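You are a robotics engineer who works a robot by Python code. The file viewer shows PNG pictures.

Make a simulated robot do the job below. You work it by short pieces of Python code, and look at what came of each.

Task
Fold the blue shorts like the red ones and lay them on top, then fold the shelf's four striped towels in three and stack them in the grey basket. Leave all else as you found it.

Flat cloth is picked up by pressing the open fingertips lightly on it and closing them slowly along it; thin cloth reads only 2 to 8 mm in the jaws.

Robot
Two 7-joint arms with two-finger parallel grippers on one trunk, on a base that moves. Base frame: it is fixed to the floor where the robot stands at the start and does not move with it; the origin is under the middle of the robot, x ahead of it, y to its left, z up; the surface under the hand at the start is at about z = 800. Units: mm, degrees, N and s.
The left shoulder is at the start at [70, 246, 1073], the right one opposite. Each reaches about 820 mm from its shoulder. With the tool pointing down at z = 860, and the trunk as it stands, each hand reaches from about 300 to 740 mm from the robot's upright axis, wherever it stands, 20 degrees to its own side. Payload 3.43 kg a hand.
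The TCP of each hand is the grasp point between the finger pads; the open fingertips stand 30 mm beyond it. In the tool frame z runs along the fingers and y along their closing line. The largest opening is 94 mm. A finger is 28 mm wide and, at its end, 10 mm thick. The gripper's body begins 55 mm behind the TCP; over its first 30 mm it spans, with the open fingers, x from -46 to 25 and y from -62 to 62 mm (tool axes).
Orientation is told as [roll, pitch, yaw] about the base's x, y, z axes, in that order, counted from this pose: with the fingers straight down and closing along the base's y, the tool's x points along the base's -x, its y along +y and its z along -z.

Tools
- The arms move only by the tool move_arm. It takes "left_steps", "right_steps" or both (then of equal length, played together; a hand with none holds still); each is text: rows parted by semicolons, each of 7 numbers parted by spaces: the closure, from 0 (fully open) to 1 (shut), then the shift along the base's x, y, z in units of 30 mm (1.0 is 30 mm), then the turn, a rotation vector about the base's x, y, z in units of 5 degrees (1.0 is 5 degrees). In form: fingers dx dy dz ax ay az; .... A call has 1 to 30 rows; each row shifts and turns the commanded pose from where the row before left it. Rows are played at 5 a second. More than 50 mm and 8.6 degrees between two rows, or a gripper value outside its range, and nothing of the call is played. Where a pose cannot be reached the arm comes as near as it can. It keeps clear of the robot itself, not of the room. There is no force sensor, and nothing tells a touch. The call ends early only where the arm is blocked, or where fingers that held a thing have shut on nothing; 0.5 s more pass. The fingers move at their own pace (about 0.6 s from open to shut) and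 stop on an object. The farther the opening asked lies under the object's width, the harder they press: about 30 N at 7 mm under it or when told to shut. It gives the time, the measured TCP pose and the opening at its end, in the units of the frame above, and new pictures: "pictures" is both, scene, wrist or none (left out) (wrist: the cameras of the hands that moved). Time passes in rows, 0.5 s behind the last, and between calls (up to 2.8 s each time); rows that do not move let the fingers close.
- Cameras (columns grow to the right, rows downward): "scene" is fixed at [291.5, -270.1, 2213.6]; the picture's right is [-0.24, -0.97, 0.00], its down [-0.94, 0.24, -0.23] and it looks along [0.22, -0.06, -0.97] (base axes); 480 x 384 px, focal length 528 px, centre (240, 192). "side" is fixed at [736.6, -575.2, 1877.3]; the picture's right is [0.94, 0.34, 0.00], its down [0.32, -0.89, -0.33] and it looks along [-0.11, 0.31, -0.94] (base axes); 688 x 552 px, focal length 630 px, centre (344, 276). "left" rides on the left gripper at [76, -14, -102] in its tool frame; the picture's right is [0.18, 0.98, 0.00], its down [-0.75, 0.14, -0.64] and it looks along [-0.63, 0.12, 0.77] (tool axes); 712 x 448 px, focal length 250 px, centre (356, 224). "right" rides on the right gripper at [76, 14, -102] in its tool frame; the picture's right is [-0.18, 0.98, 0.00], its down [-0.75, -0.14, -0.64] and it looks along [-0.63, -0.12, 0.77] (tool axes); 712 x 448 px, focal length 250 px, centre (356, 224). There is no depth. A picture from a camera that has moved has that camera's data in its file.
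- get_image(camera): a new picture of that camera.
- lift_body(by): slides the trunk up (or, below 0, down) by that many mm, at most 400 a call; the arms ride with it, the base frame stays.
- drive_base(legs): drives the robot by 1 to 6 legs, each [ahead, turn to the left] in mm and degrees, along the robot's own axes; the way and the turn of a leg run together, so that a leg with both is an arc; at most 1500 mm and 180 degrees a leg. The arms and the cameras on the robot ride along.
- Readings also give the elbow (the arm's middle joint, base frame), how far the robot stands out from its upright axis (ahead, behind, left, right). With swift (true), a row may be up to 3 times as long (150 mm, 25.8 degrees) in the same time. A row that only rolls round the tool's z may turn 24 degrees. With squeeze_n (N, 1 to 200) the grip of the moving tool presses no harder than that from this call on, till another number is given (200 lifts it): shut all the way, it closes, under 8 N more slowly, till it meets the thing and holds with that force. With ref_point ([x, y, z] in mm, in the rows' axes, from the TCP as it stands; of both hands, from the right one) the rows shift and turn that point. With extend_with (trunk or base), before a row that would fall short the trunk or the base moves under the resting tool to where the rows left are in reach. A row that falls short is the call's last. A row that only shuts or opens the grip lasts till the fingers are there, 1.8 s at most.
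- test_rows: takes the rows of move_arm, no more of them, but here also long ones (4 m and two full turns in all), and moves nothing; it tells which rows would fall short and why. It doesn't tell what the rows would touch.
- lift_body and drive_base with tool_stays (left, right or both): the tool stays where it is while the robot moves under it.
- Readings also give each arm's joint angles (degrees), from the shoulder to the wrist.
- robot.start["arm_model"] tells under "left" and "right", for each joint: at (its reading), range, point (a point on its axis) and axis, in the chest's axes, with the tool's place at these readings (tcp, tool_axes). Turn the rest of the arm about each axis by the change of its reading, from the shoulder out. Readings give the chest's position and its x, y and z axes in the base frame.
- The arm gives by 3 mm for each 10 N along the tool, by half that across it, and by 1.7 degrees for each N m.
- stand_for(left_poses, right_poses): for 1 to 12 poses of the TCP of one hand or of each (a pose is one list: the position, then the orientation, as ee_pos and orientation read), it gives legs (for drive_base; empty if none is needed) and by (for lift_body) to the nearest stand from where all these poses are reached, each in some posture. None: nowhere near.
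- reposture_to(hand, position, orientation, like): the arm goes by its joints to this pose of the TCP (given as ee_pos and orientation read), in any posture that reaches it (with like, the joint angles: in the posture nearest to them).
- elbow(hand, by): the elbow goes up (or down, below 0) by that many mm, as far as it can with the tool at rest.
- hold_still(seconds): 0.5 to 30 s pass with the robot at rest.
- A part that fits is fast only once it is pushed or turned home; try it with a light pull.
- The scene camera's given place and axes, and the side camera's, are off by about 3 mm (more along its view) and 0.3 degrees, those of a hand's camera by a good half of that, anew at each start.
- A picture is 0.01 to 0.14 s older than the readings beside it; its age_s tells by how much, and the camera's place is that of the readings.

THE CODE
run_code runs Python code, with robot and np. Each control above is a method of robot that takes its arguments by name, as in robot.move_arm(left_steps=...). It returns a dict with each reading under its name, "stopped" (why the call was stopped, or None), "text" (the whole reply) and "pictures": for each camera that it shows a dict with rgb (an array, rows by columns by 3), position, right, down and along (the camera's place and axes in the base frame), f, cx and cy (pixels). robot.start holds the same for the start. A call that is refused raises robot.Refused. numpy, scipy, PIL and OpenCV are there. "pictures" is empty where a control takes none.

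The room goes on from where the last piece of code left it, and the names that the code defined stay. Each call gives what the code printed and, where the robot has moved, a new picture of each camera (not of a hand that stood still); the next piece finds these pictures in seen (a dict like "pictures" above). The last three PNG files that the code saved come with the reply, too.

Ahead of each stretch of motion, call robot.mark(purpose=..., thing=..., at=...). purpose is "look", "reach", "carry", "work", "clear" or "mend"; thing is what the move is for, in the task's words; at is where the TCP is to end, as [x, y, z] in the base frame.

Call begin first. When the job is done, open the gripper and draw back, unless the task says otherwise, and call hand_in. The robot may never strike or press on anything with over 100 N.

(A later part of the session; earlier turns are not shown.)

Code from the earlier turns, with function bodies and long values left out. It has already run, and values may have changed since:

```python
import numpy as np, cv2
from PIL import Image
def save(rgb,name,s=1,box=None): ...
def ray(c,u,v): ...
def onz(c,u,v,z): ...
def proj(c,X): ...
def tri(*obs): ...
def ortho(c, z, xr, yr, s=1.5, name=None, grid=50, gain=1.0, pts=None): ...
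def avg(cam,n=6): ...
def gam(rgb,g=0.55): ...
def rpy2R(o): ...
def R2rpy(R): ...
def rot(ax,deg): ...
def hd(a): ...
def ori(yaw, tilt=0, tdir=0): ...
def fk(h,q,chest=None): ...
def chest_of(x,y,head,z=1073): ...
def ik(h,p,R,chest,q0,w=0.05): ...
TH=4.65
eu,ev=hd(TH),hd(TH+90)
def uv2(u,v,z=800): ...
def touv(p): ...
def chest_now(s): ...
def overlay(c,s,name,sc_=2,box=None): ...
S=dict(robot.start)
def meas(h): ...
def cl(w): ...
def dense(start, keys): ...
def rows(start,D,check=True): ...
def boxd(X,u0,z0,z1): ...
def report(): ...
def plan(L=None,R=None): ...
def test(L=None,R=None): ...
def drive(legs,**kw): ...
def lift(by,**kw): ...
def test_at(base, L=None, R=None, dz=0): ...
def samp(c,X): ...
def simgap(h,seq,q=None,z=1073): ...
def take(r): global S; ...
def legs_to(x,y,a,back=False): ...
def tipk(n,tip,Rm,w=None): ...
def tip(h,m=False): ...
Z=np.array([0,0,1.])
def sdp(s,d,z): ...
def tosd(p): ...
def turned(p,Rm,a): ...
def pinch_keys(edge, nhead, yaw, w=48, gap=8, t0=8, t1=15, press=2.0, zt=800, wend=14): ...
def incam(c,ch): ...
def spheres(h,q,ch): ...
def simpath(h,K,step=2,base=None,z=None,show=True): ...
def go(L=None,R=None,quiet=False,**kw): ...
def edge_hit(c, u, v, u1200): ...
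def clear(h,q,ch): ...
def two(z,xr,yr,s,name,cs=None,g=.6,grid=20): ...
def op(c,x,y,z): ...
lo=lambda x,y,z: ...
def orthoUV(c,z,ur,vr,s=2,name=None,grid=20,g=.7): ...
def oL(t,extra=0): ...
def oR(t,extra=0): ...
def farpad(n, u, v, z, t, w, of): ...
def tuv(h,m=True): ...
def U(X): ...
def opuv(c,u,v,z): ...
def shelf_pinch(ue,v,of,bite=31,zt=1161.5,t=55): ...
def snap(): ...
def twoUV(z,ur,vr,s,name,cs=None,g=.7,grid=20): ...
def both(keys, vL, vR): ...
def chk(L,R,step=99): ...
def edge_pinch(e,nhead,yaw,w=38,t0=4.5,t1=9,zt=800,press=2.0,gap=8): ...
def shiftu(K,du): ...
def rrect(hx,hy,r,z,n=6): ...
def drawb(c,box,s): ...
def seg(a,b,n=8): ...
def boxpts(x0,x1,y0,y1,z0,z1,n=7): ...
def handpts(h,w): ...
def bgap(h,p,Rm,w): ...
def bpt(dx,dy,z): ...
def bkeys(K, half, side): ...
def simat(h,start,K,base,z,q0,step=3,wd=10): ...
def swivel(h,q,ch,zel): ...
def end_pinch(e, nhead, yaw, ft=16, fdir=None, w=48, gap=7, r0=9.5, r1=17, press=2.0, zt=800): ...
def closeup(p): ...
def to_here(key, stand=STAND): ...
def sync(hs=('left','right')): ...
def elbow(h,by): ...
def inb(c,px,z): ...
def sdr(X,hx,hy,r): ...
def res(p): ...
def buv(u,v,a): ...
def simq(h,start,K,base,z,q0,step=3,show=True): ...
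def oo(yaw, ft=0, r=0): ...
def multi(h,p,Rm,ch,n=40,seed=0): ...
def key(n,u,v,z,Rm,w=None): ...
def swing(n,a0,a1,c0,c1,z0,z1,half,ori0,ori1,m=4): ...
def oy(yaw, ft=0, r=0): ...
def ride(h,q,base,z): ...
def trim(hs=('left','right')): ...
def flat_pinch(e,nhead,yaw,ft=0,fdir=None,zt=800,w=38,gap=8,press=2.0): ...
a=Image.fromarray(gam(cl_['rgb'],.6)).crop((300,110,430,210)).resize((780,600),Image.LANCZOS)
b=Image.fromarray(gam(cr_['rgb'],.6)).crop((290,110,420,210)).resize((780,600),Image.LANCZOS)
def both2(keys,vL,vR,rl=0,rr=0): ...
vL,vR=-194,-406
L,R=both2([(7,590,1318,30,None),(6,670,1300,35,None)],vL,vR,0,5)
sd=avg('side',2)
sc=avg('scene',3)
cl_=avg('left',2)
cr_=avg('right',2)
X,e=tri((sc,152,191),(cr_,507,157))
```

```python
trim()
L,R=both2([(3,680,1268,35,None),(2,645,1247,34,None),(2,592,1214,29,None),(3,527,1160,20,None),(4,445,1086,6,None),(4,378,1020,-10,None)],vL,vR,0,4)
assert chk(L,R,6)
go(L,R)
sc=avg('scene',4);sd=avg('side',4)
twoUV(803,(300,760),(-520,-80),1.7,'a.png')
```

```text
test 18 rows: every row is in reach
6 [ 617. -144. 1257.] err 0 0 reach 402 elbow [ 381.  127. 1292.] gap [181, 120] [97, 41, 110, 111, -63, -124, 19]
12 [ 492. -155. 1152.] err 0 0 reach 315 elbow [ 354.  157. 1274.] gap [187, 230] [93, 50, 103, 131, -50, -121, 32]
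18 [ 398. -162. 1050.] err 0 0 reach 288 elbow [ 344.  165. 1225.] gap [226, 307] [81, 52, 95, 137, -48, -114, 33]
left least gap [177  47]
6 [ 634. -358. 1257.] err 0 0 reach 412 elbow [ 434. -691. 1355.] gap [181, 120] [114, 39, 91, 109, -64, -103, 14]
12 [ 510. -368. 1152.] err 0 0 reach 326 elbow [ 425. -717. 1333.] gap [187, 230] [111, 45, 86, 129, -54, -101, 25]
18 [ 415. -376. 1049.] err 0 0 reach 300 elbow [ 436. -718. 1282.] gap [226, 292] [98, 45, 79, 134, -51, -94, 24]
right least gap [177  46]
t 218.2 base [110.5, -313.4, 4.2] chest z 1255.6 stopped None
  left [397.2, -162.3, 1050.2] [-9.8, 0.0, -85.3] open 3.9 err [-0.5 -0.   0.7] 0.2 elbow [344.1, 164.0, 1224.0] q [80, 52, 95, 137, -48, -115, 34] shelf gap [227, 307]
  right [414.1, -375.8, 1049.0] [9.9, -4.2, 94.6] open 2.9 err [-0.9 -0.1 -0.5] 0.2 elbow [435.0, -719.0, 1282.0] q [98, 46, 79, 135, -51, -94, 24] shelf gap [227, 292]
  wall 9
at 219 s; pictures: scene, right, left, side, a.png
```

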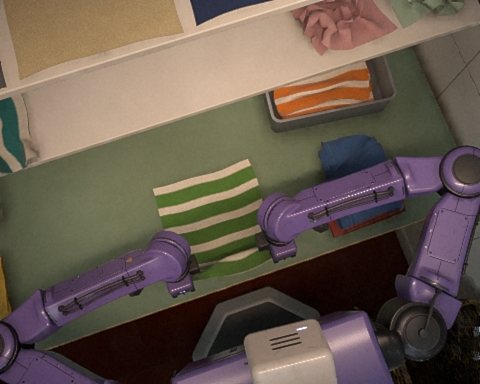

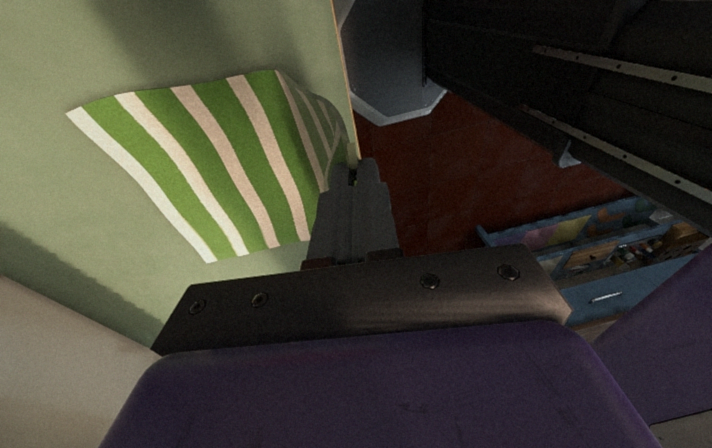

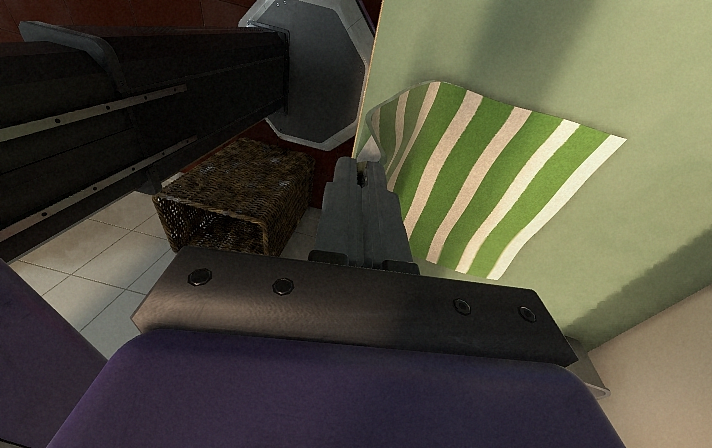

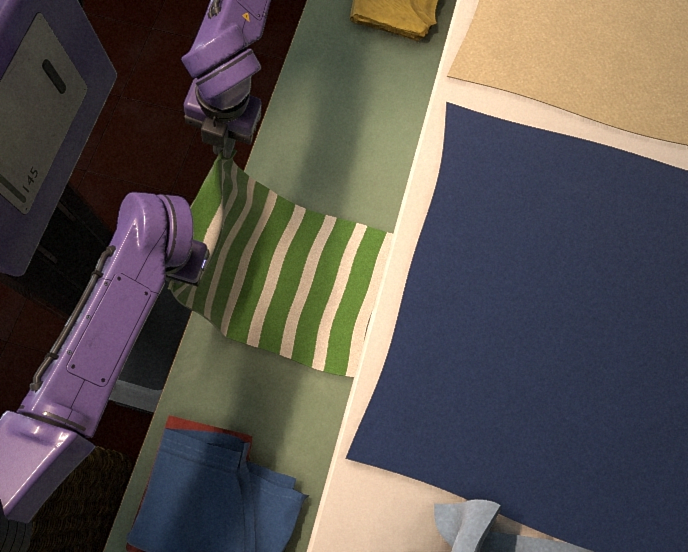

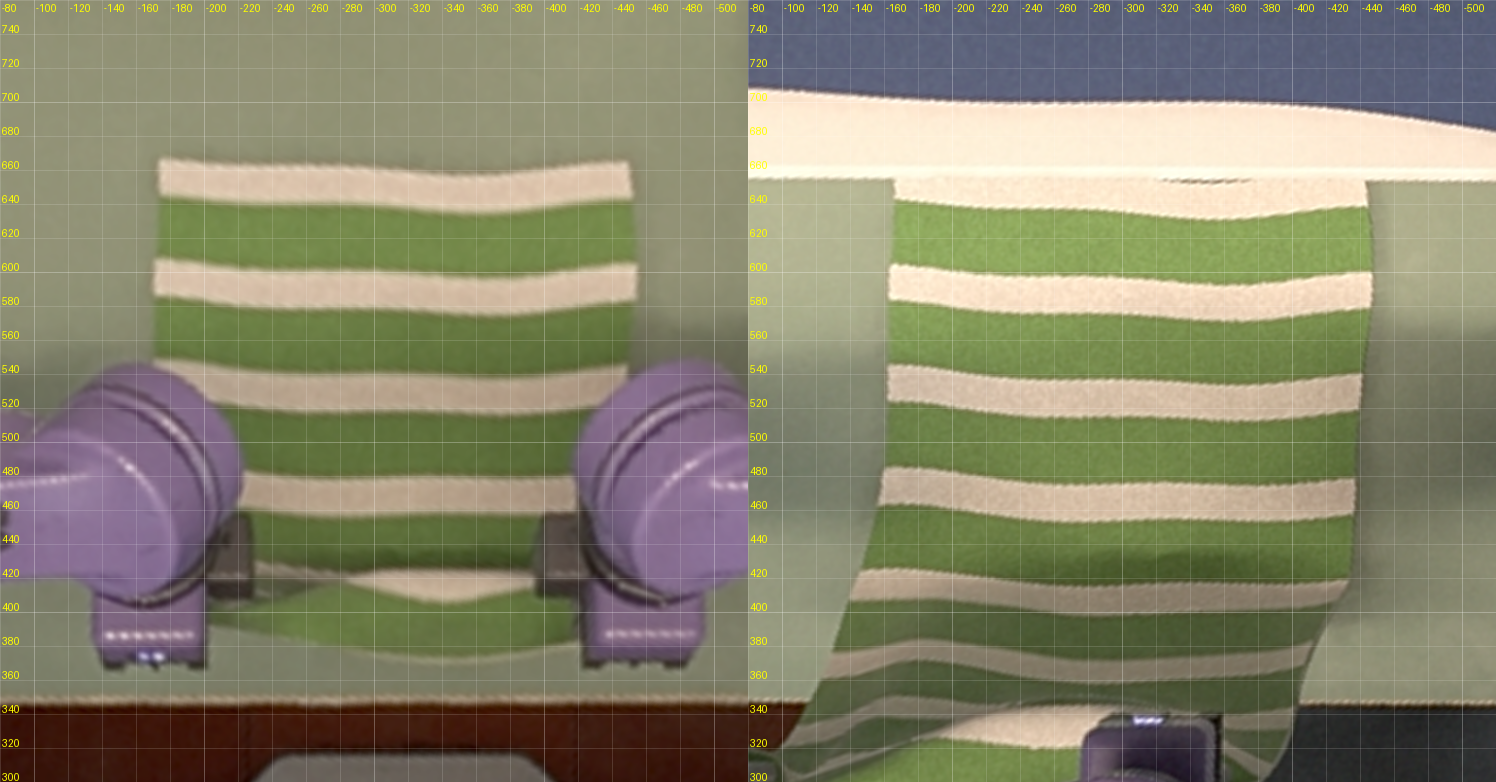

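```python
robot.mark(purpose='work',thing='green striped towel',at=list(uv2(488,-412,838)))
lift(-105)
vL,vR=-190,-412
L,R=both2([(2,390,908,-23,None),(3,420,884,-36,None),(3,452,845,-46,None),(2,466,822,-50,None)],vL,vR,0,3)
assert chk(L,R,6)
go(L,R)
sc=avg('scene',4);sd=avg('side',4)
twoUV(806,(300,700),(-520,-80),1.7,'a.png')
```

```text
t 220.6 base [110.5, -313.4, 4.2] chest z 1150.1 stopped None
  left [397.4, -162.4, 945.9] [-9.8, 0.1, -85.4] open 3.9 err [0. 0. 0.] 0.0 elbow [344.0, 164.0, 1119.0] q [80, 52, 96, 137, -48, -115, 34] shelf gap [229, 385]
  right [414.2, -376.1, 945.1] [9.9, -4.2, 94.6] open 2.9 err [0. 0. 0.] 0.0 elbow [435.0, -720.0, 1177.0] q [98, 46, 79, 135, -51, -94, 24] shelf gap [230, 360]
test 10 rows: every row is in reach
6 [ 464. -153.  895.] err 0 0 reach 445 elbow [ 382.  120. 1091.] gap [111, 404] [76, 40, 89, 101, -23, -127, 18]
10 [ 503. -150.  841.] err 0 0 reach 527 elbow [ 406.   72. 1065.] gap [141, 427] [72, 29, 85, 77, -14, -135, 11]
left least gap [111 372]
6 [ 482. -375.  895.] err 0 0 reach 455 elbow [ 466. -665. 1133.] gap [111, 370] [88, 33, 75, 98, -22, -111, 5]
10 [ 521. -372.  841.] err 0 0 reach 536 elbow [ 478. -611. 1095.] gap [140, 392] [80, 22, 72, 73, -11, -122, -2]
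right least gap [111 361]
t 223.2 base [110.5, -313.4, 4.2] chest z 1150.2 stopped None
  left [502.3, -150.0, 840.9] [-49.9, 0.0, -85.3] open 3.9 err [-0.5 -0.3 -0.4] 0.1 elbow [406.0, 72.0, 1065.0] q [72, 29, 85, 77, -14, -135, 11] shelf gap [141, 426]
  right [520.9, -371.7, 840.9] [50.0, -3.0, 94.8] open 2.9 err [ 0.   0.3 -0.4] 0.1 elbow [479.0, -610.0, 1097.0] q [81, 22, 71, 73, -11, -121, -2] shelf gap [139, 390]
  wall 6
at 223 s; pictures: scene, right, left, side, a.png
```

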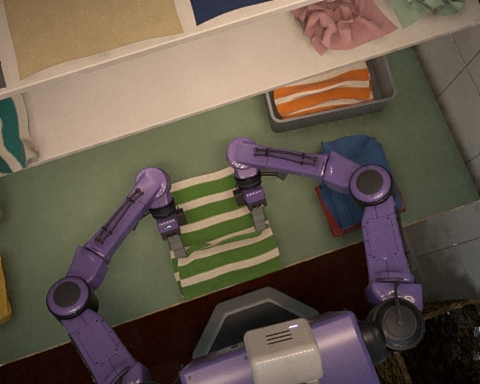

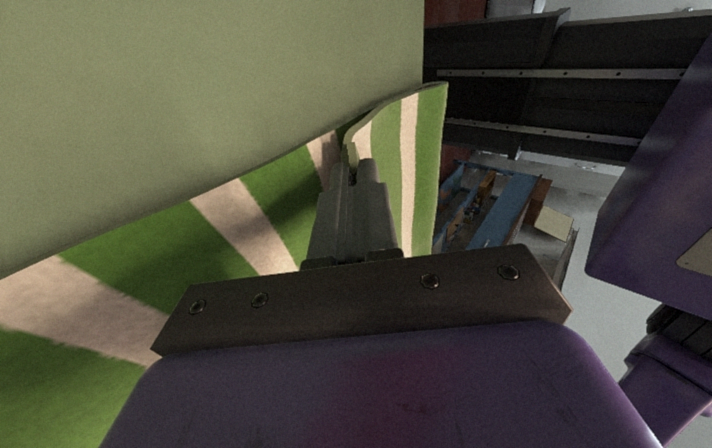

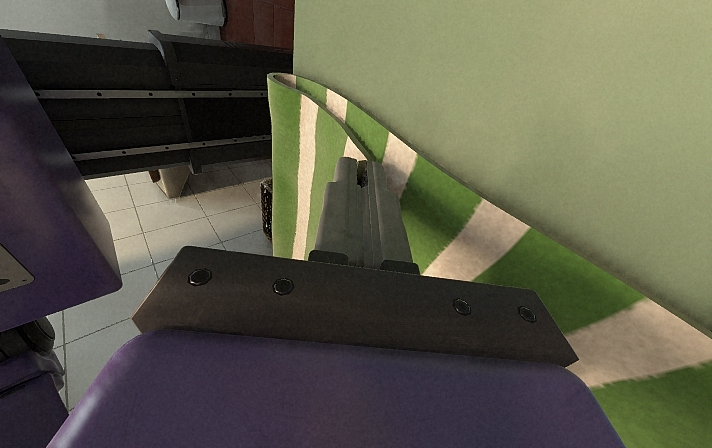

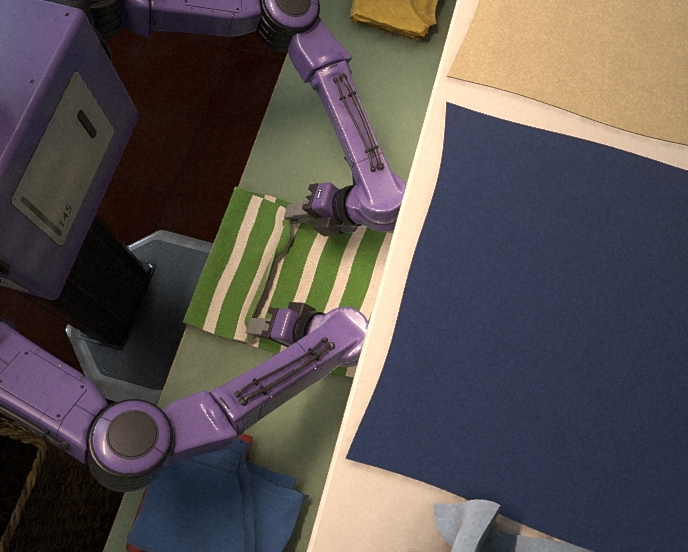

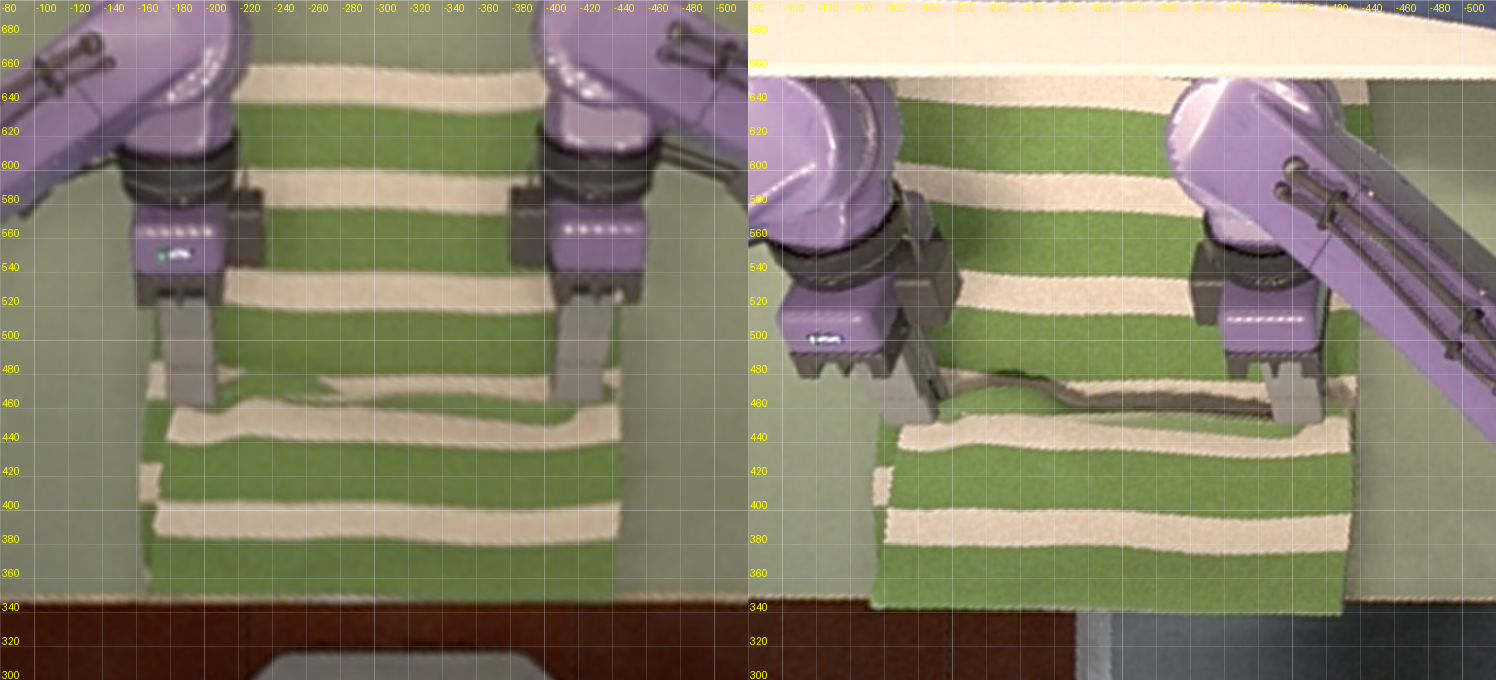

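```python
trim()
vL,vR=-182,-412
L,R=both2([(2,468,819,-50,None),(3,463,825,-50,20),(3,510,829,-48,24)],vL,vR,0,3)
L2,R2=both2([(7,640,842,-8,38)],-194,-420)
assert chk(L+L2,R+R2,6)
go(L,R,quiet=True)
robot.mark(purpose='reach',thing='green striped towel',at=list(uv2(652,-420,832)))
go(L2,R2)
sc=avg('scene',4);sd=avg('side',4);cl_=avg('left',2);cr_=avg('right',2)
twoUV(806,(300,700),(-520,-80),1.7,'a.png')
twoUV(803,(560,720),(-480,-130),2.2,'b.png',cs=(cl_,cr_))
```

```text
test 15 rows: every row is in reach
6 [ 510. -141.  846.] err 0 0 reach 530 elbow [ 406.   74. 1070.] gap [133, 422] [73, 29, 85, 76, -13, -136, 11]
12 [ 620. -140.  864.] err 0 0 reach 552 elbow [ 420.   52. 1081.] gap [57, 395] [75, 24, 95, 68, -42, -126, -2]
15 [ 658. -141.  872.] err 0 0 reach 537 elbow [ 416.   62. 1082.] gap [38, 373] [74, 26, 98, 73, -60, -114, -6]
left least gap [ 38 373]
6 [ 528. -371.  846.] err 0 0 reach 541 elbow [ 480. -607. 1100.] gap [132, 387] [82, 21, 71, 72, -10, -122, -2]
12 [ 639. -367.  864.] err 0 0 reach 561 elbow [ 486. -593. 1125.] gap [57, 362] [86, 18, 76, 64, -33, -111, -11]
15 [ 676. -366.  872.] err 0 0 reach 545 elbow [ 484. -607. 1137.] gap [38, 354] [89, 21, 76, 70, -50, -98, -13]
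right least gap [ 38 354]
t 227.6 base [110.5, -313.4, 4.2] chest z 1149.1 stopped None
  left [658.9, -140.5, 872.0] [-8.0, -0.3, -85.1] open 38.7 err [1.1 0.6 0.3] 0.4 elbow [416.0, 62.0, 1079.0] q [74, 26, 100, 73, -61, -114, -6] shelf gap [37, 373]
  right [677.3, -365.9, 871.7] [8.0, 0.4, 94.9] open 36.4 err [ 1.2  0.5 -0. ] 0.5 elbow [485.0, -606.0, 1135.0] q [89, 21, 77, 70, -50, -99, -12] shelf gap [37, 354]
  wall 2
at 228 s; pictures: scene, right, left, side, a.png, b.png
```

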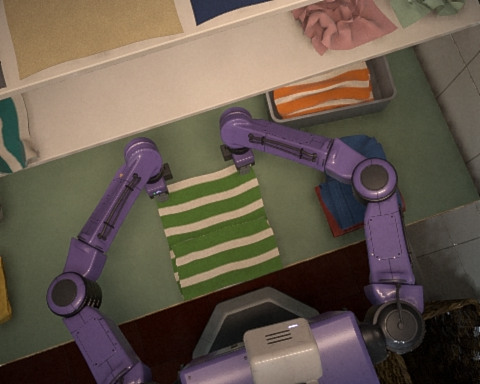

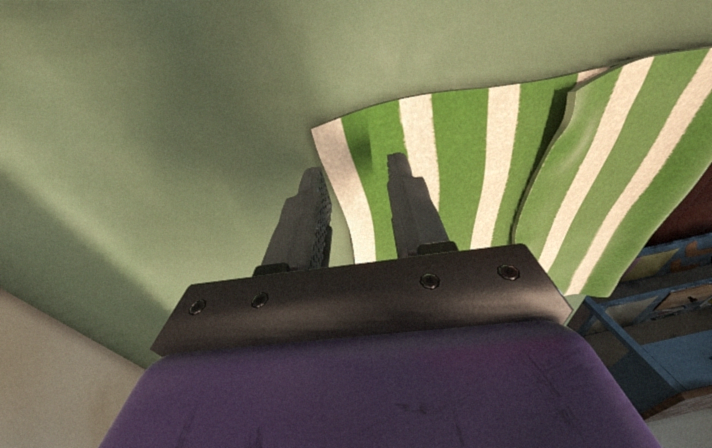

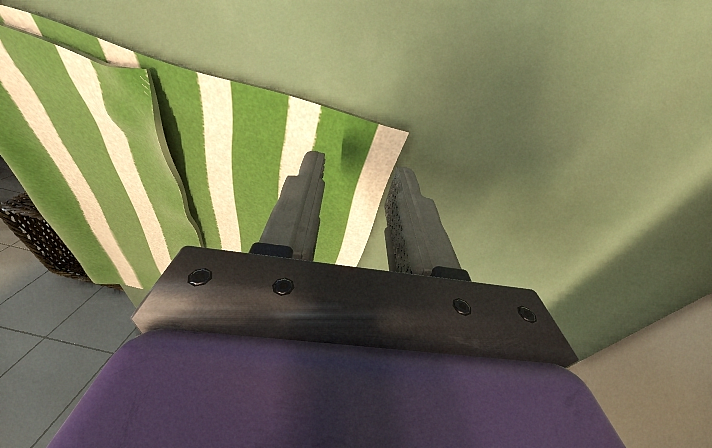

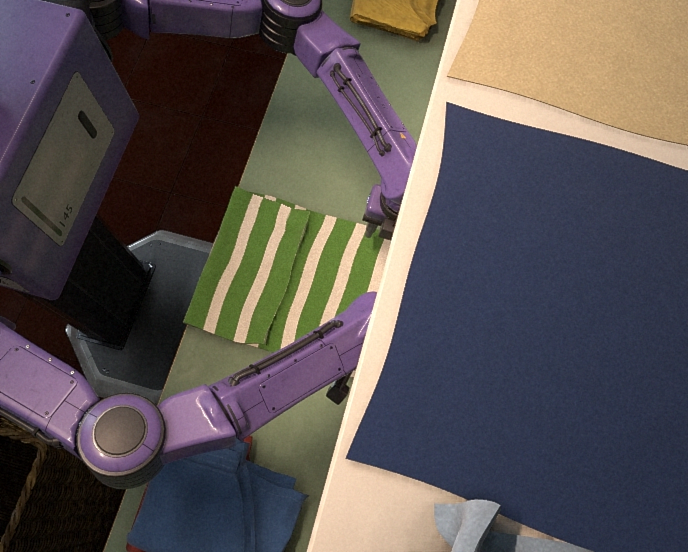

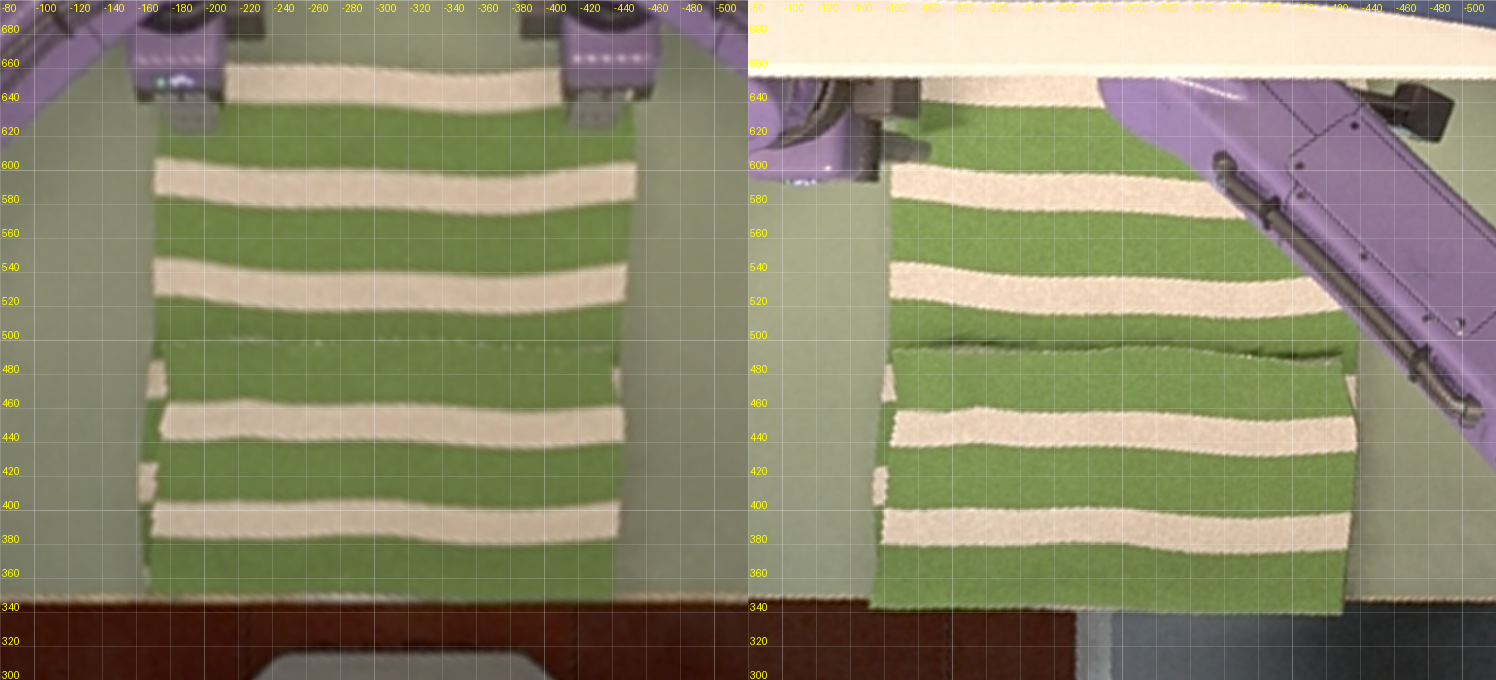

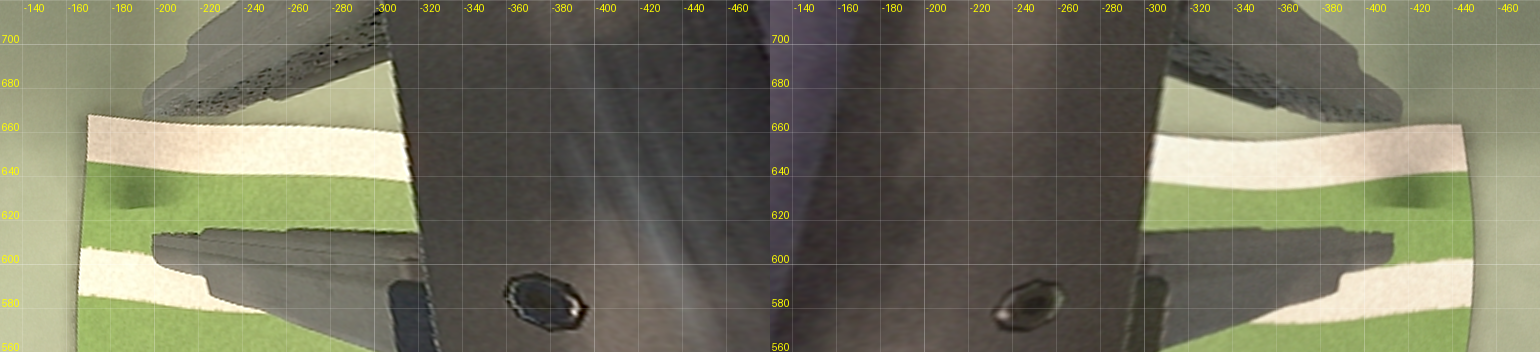

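```python
vL,vR=-194,-419
dL,cL_=edge_pinch(uv2(665.5,vL),TH,TH-90);dR,cR_=edge_pinch(uv2(663,vR),TH,TH+90)
a,b=both([(3,630,845,0,None)],vL,vR)
assert chk(dL+cL_+a,dR+cR_+b)
robot.mark(purpose='reach',thing='green striped towel',at=list(dR[-1][1]))
go(dL+cL_+a,dR+cR_+b)
```

```text
test 16 rows: every row is in reach
16 [ 644. -142.  875.] err 0 0 reach 497 elbow [ 401.   89. 1077.] gap [52, 370] [73, 32, 100, 86, -70, -108, -2]
left least gap [ 46 370]
16 [ 662. -367.  875.] err 0 0 reach 505 elbow [ 477. -636. 1144.] gap [53, 354] [90, 27, 76, 84, -61, -91, -7]
right least gap [ 46 354]
t 236.5 base [110.5, -313.4, 4.2] chest z 1150.4 stopped None
  left [644.1, -142.0, 874.6] [-0.4, -0.4, -85.1] open 3.4 err [ 0.4  0.3 -0.4] 0.6 elbow [400.0, 89.0, 1076.0] q [72, 32, 100, 86, -70, -108, -2] shelf gap [52, 370]
  right [662.5, -366.4, 874.5] [0.4, 0.3, 94.6] open 2.6 err [ 0.6  0.1 -0.5] 0.5 elbow [478.0, -634.0, 1143.0] q [90, 27, 76, 83, -61, -92, -7] shelf gap [52, 354]
  wall 15
at 237 s; pictures: scene, right, left, side
```

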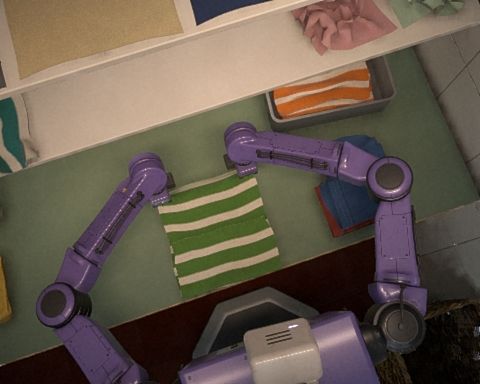

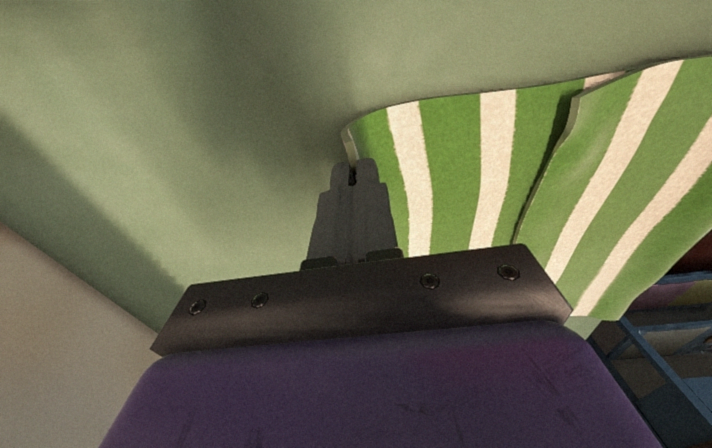

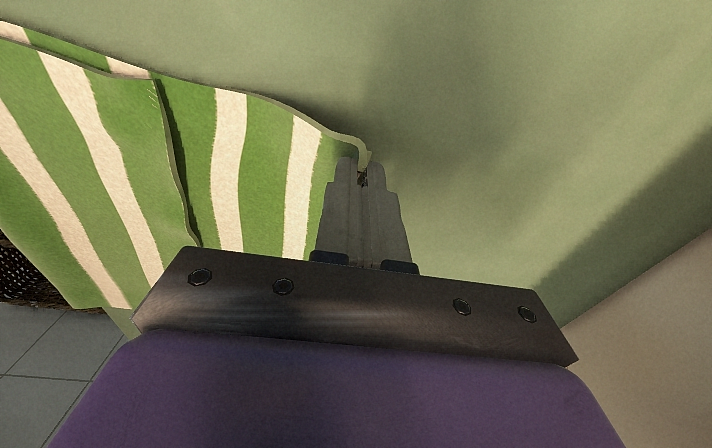

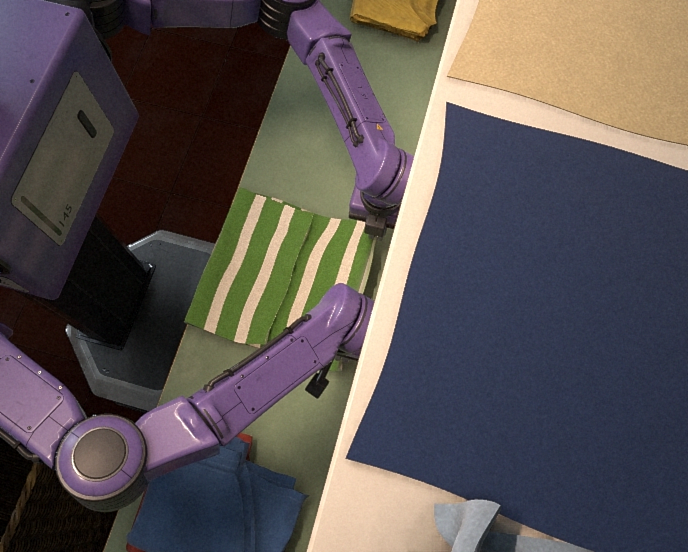

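```python
robot.mark(purpose='work',thing='green striped towel',at=list(uv2(365,vR,846)))
L,R=both([(2,612,884,6,None),(3,580,918,14,None)],vL,vR)
assert chk(L,R)
go(L,R,quiet=True)
drive([[-125,0]])
print(tuv('left'),tuv('right'))
sc=avg('scene',4);sd=avg('side',4)
twoUV(810,(300,620),(-520,-80),1.7,'a.png')
```

```text
test 5 rows: every row is in reach
5 [ 587. -147.  947.] err 0 0 reach 391 elbow [ 370.  137. 1105.] gap [110, 331] [77, 44, 101, 114, -75, -110, 14]
left least gap [ 53 331]
5 [ 605. -371.  947.] err 0 0 reach 401 elbow [ 453. -689. 1187.] gap [110, 331] [100, 38, 76, 112, -72, -91, 11]
right least gap [ 53 331]
t 240.2 base [-11.3, -324.5, 4.5] chest z 1149.5 stopped None
  left [464.2, -157.6, 945.9] [13.9, -0.3, -85.1] open 3.4 err [0. 0. 0.] 0.0 elbow [246.0, 127.0, 1105.0] q [77, 44, 100, 114, -75, -109, 14] shelf gap [220, 394]
  right [482.7, -382.1, 945.6] [-13.6, 0.1, 94.6] open 2.6 err [0. 0. 0.] 0.0 elbow [330.0, -698.0, 1190.0] q [101, 38, 75, 111, -72, -90, 11] shelf gap [220, 394]
  wall 4
[ 457.1 -194.8  916.8] [ 457.2 -420.   916.4]
at 240 s; pictures: scene, right, left, side, a.png
```

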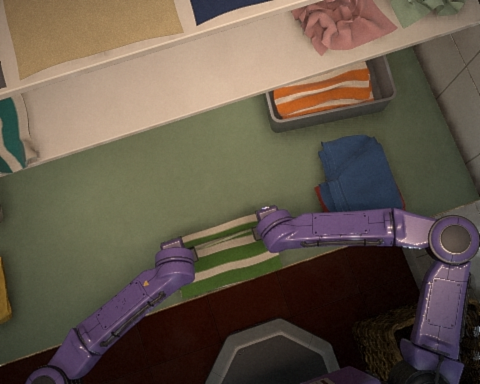

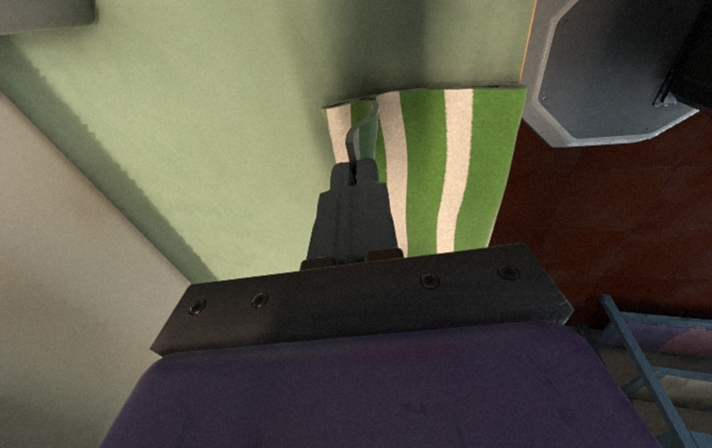

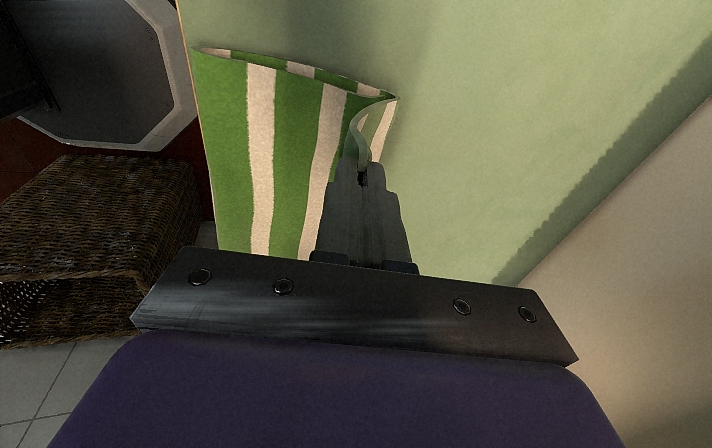

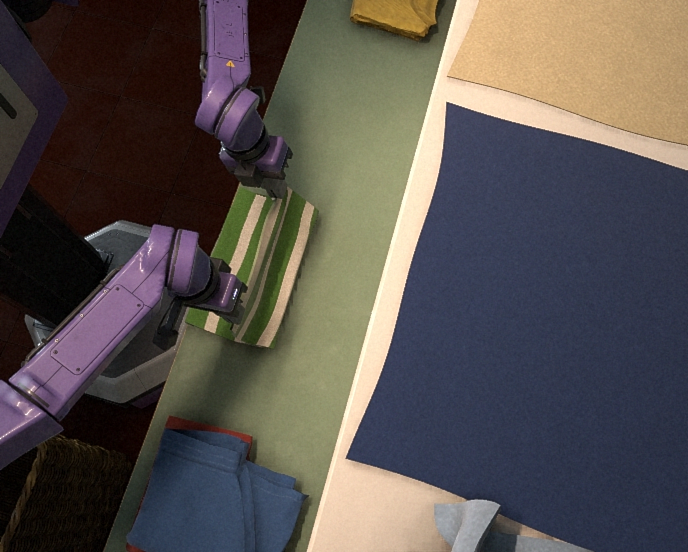

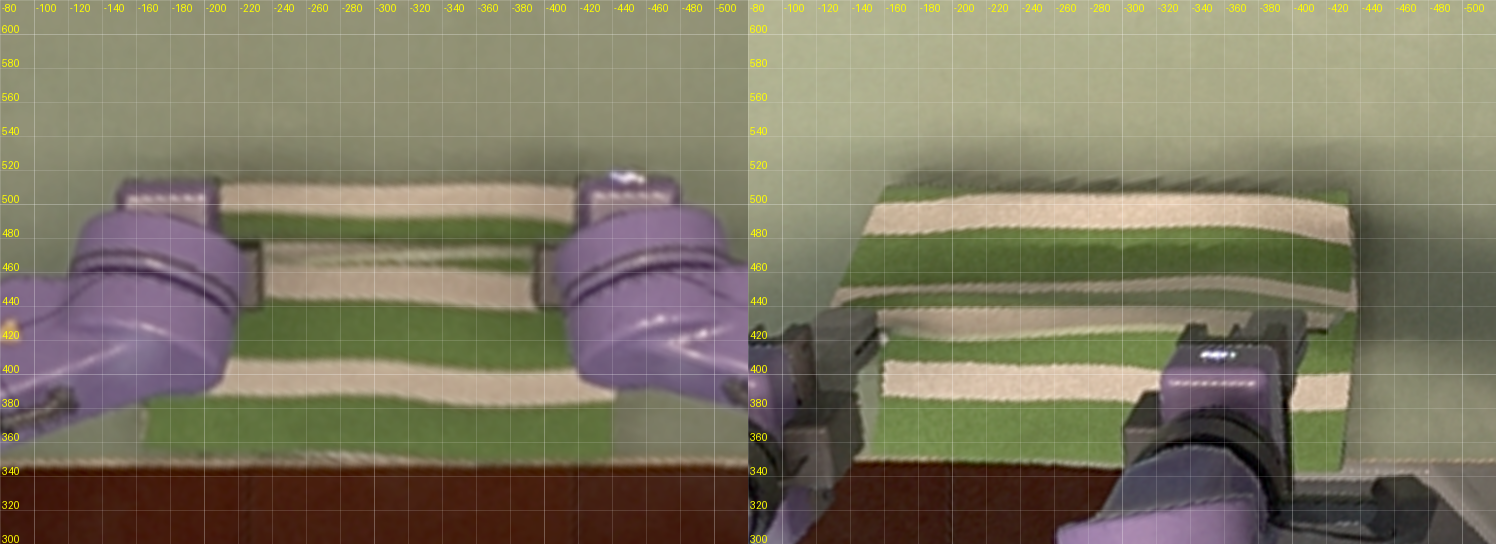

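```python
vL,vR=-188,-413
K=[(3,415,883,28,None),(4,383,824,41,None)]
L=both(shiftu(K,7),vL,vR)[0];R=both(K,vL,vR)[1]
assert chk(L,R)
go(L,R)
sc=avg('scene',4);sd=avg('side',4)
twoUV(812,(300,620),(-520,-80),1.7,'a.png')
```

```text
test 7 rows: every row is in reach
7 [ 384. -157.  847.] err 0 0 reach 290 elbow [ 188.  156. 1044.] gap [381, 578] [58, 53, 85, 136, -136, -99, 32]
left least gap [239 416]
7 [ 396. -382.  847.] err 0 0 reach 303 elbow [ 335. -694. 1122.] gap [350, 468] [87, 37, 59, 134, -126, -98, 53]
right least gap [240 416]
t 242.3 base [-11.3, -324.5, 4.5] chest z 1149.9 stopped None
  left [383.4, -157.9, 846.6] [40.9, 0.0, -85.1] open 3.1 err [-0.9 -0.5 -0. ] 0.3 elbow [189.0, 155.0, 1046.0] q [59, 53, 84, 136, -136, -100, 33] shelf gap [382, 576]
  right [394.8, -382.3, 847.1] [-40.9, 0.1, 94.4] open 2.6 err [-0.8 -0.1  0.5] 0.3 elbow [336.0, -690.0, 1130.0] q [89, 36, 58, 134, -125, -98, 54] shelf gap [347, 462]
  wall 6
at 242 s; pictures: scene, right, left, side, a.png
```

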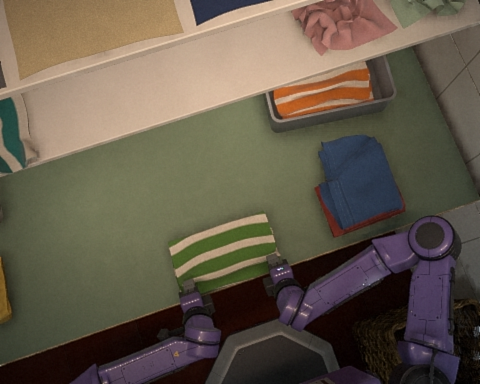

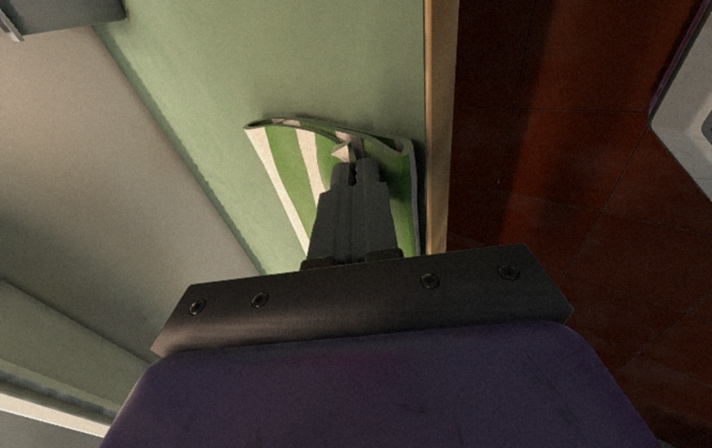

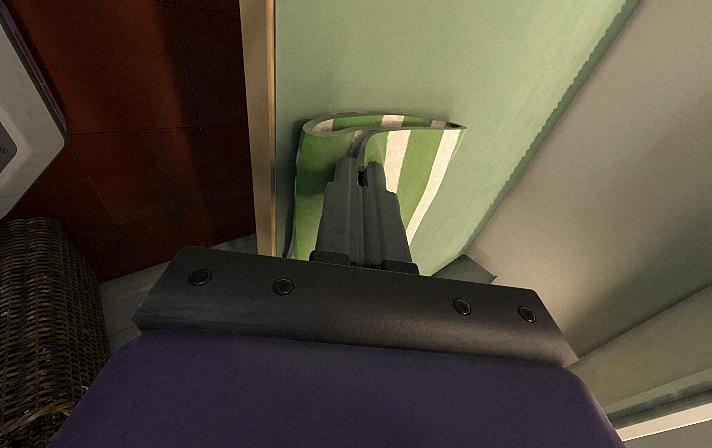

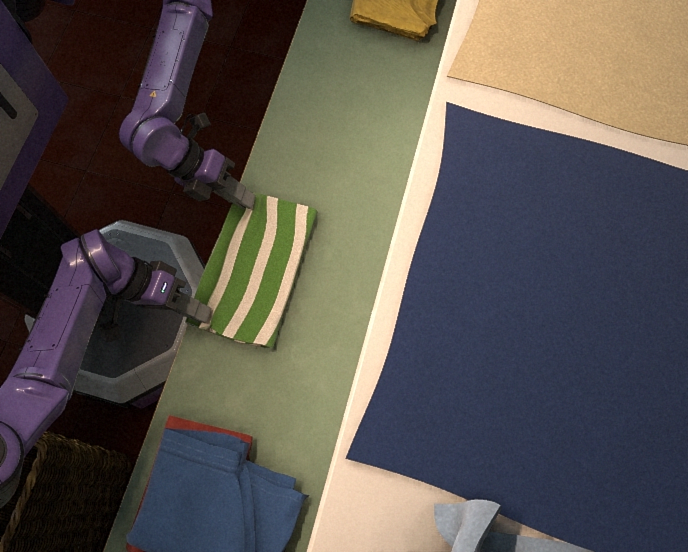

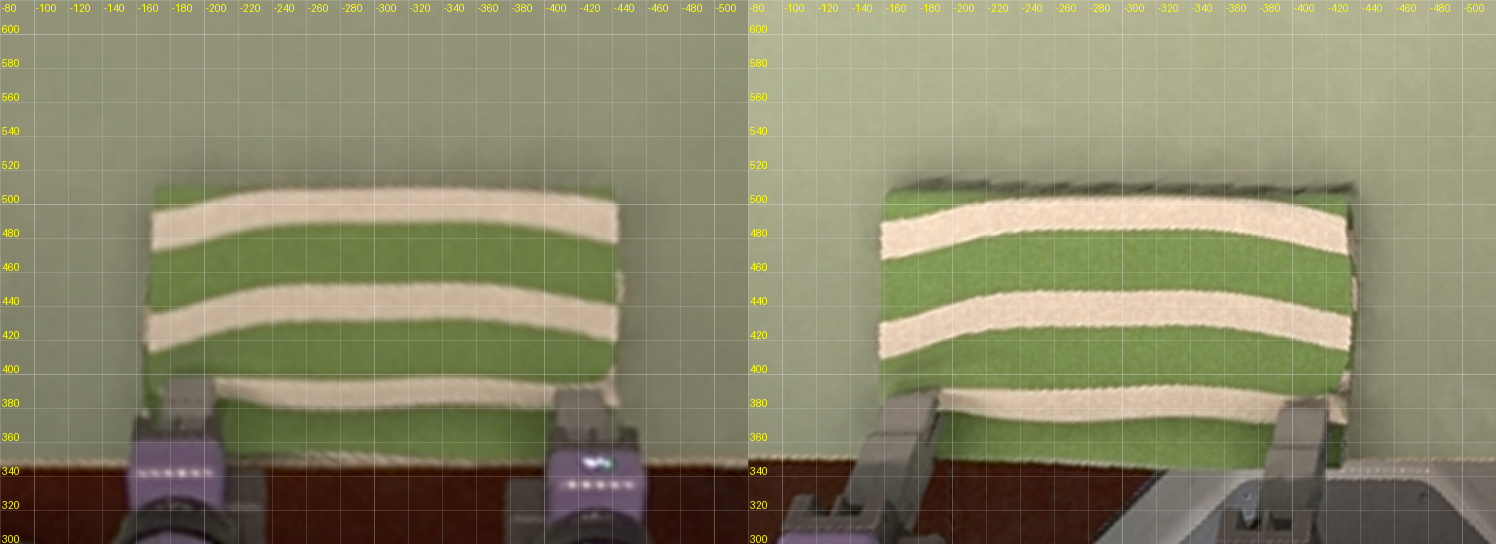

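```python
K2=[(3,389,830,41,20),(3,352,834,28,24)]
L=both(shiftu(K2,5),vL,vR)[0];R=both(K2,vL,vR)[1]
pl=end_pinch(uv2(430,-163),TH+90,TH);pr=end_pinch(uv2(428,-439),TH-90,TH)
L2=[key(3,360,vL+3,856,ori(TH-75,21,TH),30),key(5,400,-178,862,ori(TH-40,18,TH),40),tipk(6,pl[0]+Z*32,pl[1],48)]
R2=[key(3,355,vR-3,856,ori(TH+75,21,TH),30),key(5,397,-423,862,ori(TH+40,18,TH),40),tipk(6,pr[0]+Z*32,pr[1],48)]
assert chk(L+L2,R+R2)
robot.mark(purpose='clear',thing='green striped towel',at=list(R[-1][1]))
go(L,R,quiet=True)
robot.mark(purpose='reach',thing='green striped towel',at=list(pr[0]+Z*29))
go(L2,R2)
sc=avg('scene',4);sd=avg('side',4);cl_=avg('left',2);cr_=avg('right',2)
twoUV(812,(300,620),(-520,-80),1.7,'a.png')
Image.fromarray(np.hstack([np.array(orthoUV(cl_,808,(330,540),(-260,-100),3.5)),np.array(orthoUV(cr_,808,(330,540),(-500,-340),3.5))])).save('b.png')
```

```text
Traceback (most recent call last):
  File "code128", line 6, in <module>
    assert chk(L+L2,R+R2)
           ~~~^^^^^^^^^^^
  File "code67", line 6, in chk
    t=test(L,R)
  File "code8", line 61, in test
    for h in D: rows(CMD[h],D[h])
                ~~~~^^^^^^^^^^^^^
  File "code8", line 27, in rows
    if check: assert np.linalg.norm(d)<=49.8 and np.linalg.norm(a)<=8.55,('row too long',len(out),np.linalg.norm(d),np.linalg.norm(a))
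                     ^^^^^^^^^^^^^^^^^^^^^^^^^^^^^^^^^^^^^^^^^^^^^^^^^^^
AssertionError: ('row too long', 15, np.float64(8.002691938274845), np.float64(8.829703909332858))
at 242 s; pictures: none, as the robot has not moved
```

```python
L2=[key(3,360,vL+3,856,ori(TH-75,21,TH),30),key(5,400,-178,862,ori(TH-42,18,TH),40),tipk(7,pl[0]+Z*32,pl[1],48)]
R2=[key(3,355,vR-3,856,ori(TH+75,21,TH),30),key(5,397,-423,862,ori(TH+42,18,TH),40),tipk(7,pr[0]+Z*32,pr[1],48)]
assert chk(L+L2,R+R2)
robot.mark(purpose='clear',thing='green striped towel',at=list(R[-1][1]))
go(L,R,quiet=True)
robot.mark(purpose='reach',thing='green striped towel',at=list(pr[0]+Z*29))
go(L2,R2)
sc=avg('scene',4);sd=avg('side',4);cl_=avg('left',2);cr_=avg('right',2)
twoUV(812,(300,620),(-520,-80),1.7,'a.png')
Image.fromarray(np.hstack([np.array(orthoUV(cl_,808,(330,540),(-260,-100),3.5)),np.array(orthoUV(cr_,808,(330,540),(-500,-340),3.5))])).save('b.png')
```

```text
test 21 rows: every row is in reach
21 [ 437. -140.  868.] err 0 0 reach 362 elbow [ 192.  161. 1066.] gap [287, 480] [62, 55, 102, 121, -95, -87, 93]
left least gap [287 477]
21 [ 455. -391.  868.] err 0 0 reach 371 elbow [ 310. -735. 1137.] gap [289, 480] [89, 46, 74, 119, -93, -73, 100]
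right least gap [289 452]
t 247.6 base [-11.3, -324.5, 4.5] chest z 1149.5 stopped None
  left [436.4, -140.2, 867.7] [-10.0, -15.5, 7.5] open 48.4 err [-0.1  0.1  0.1] 0.3 elbow [190.9, 161.0, 1064.0] q [61, 55, 103, 121, -94, -88, 93] shelf gap [287, 480]
  right [454.2, -391.5, 868.0] [9.8, -15.6, 1.8] open 46.8 err [-0.7 -0.3  0.4] 0.2 elbow [310.0, -735.0, 1140.0] q [90, 46, 73, 119, -93, -73, 101] shelf gap [289, 478]
  wall 2
at 248 s; pictures: scene, right, left, side, a.png, b.png
```

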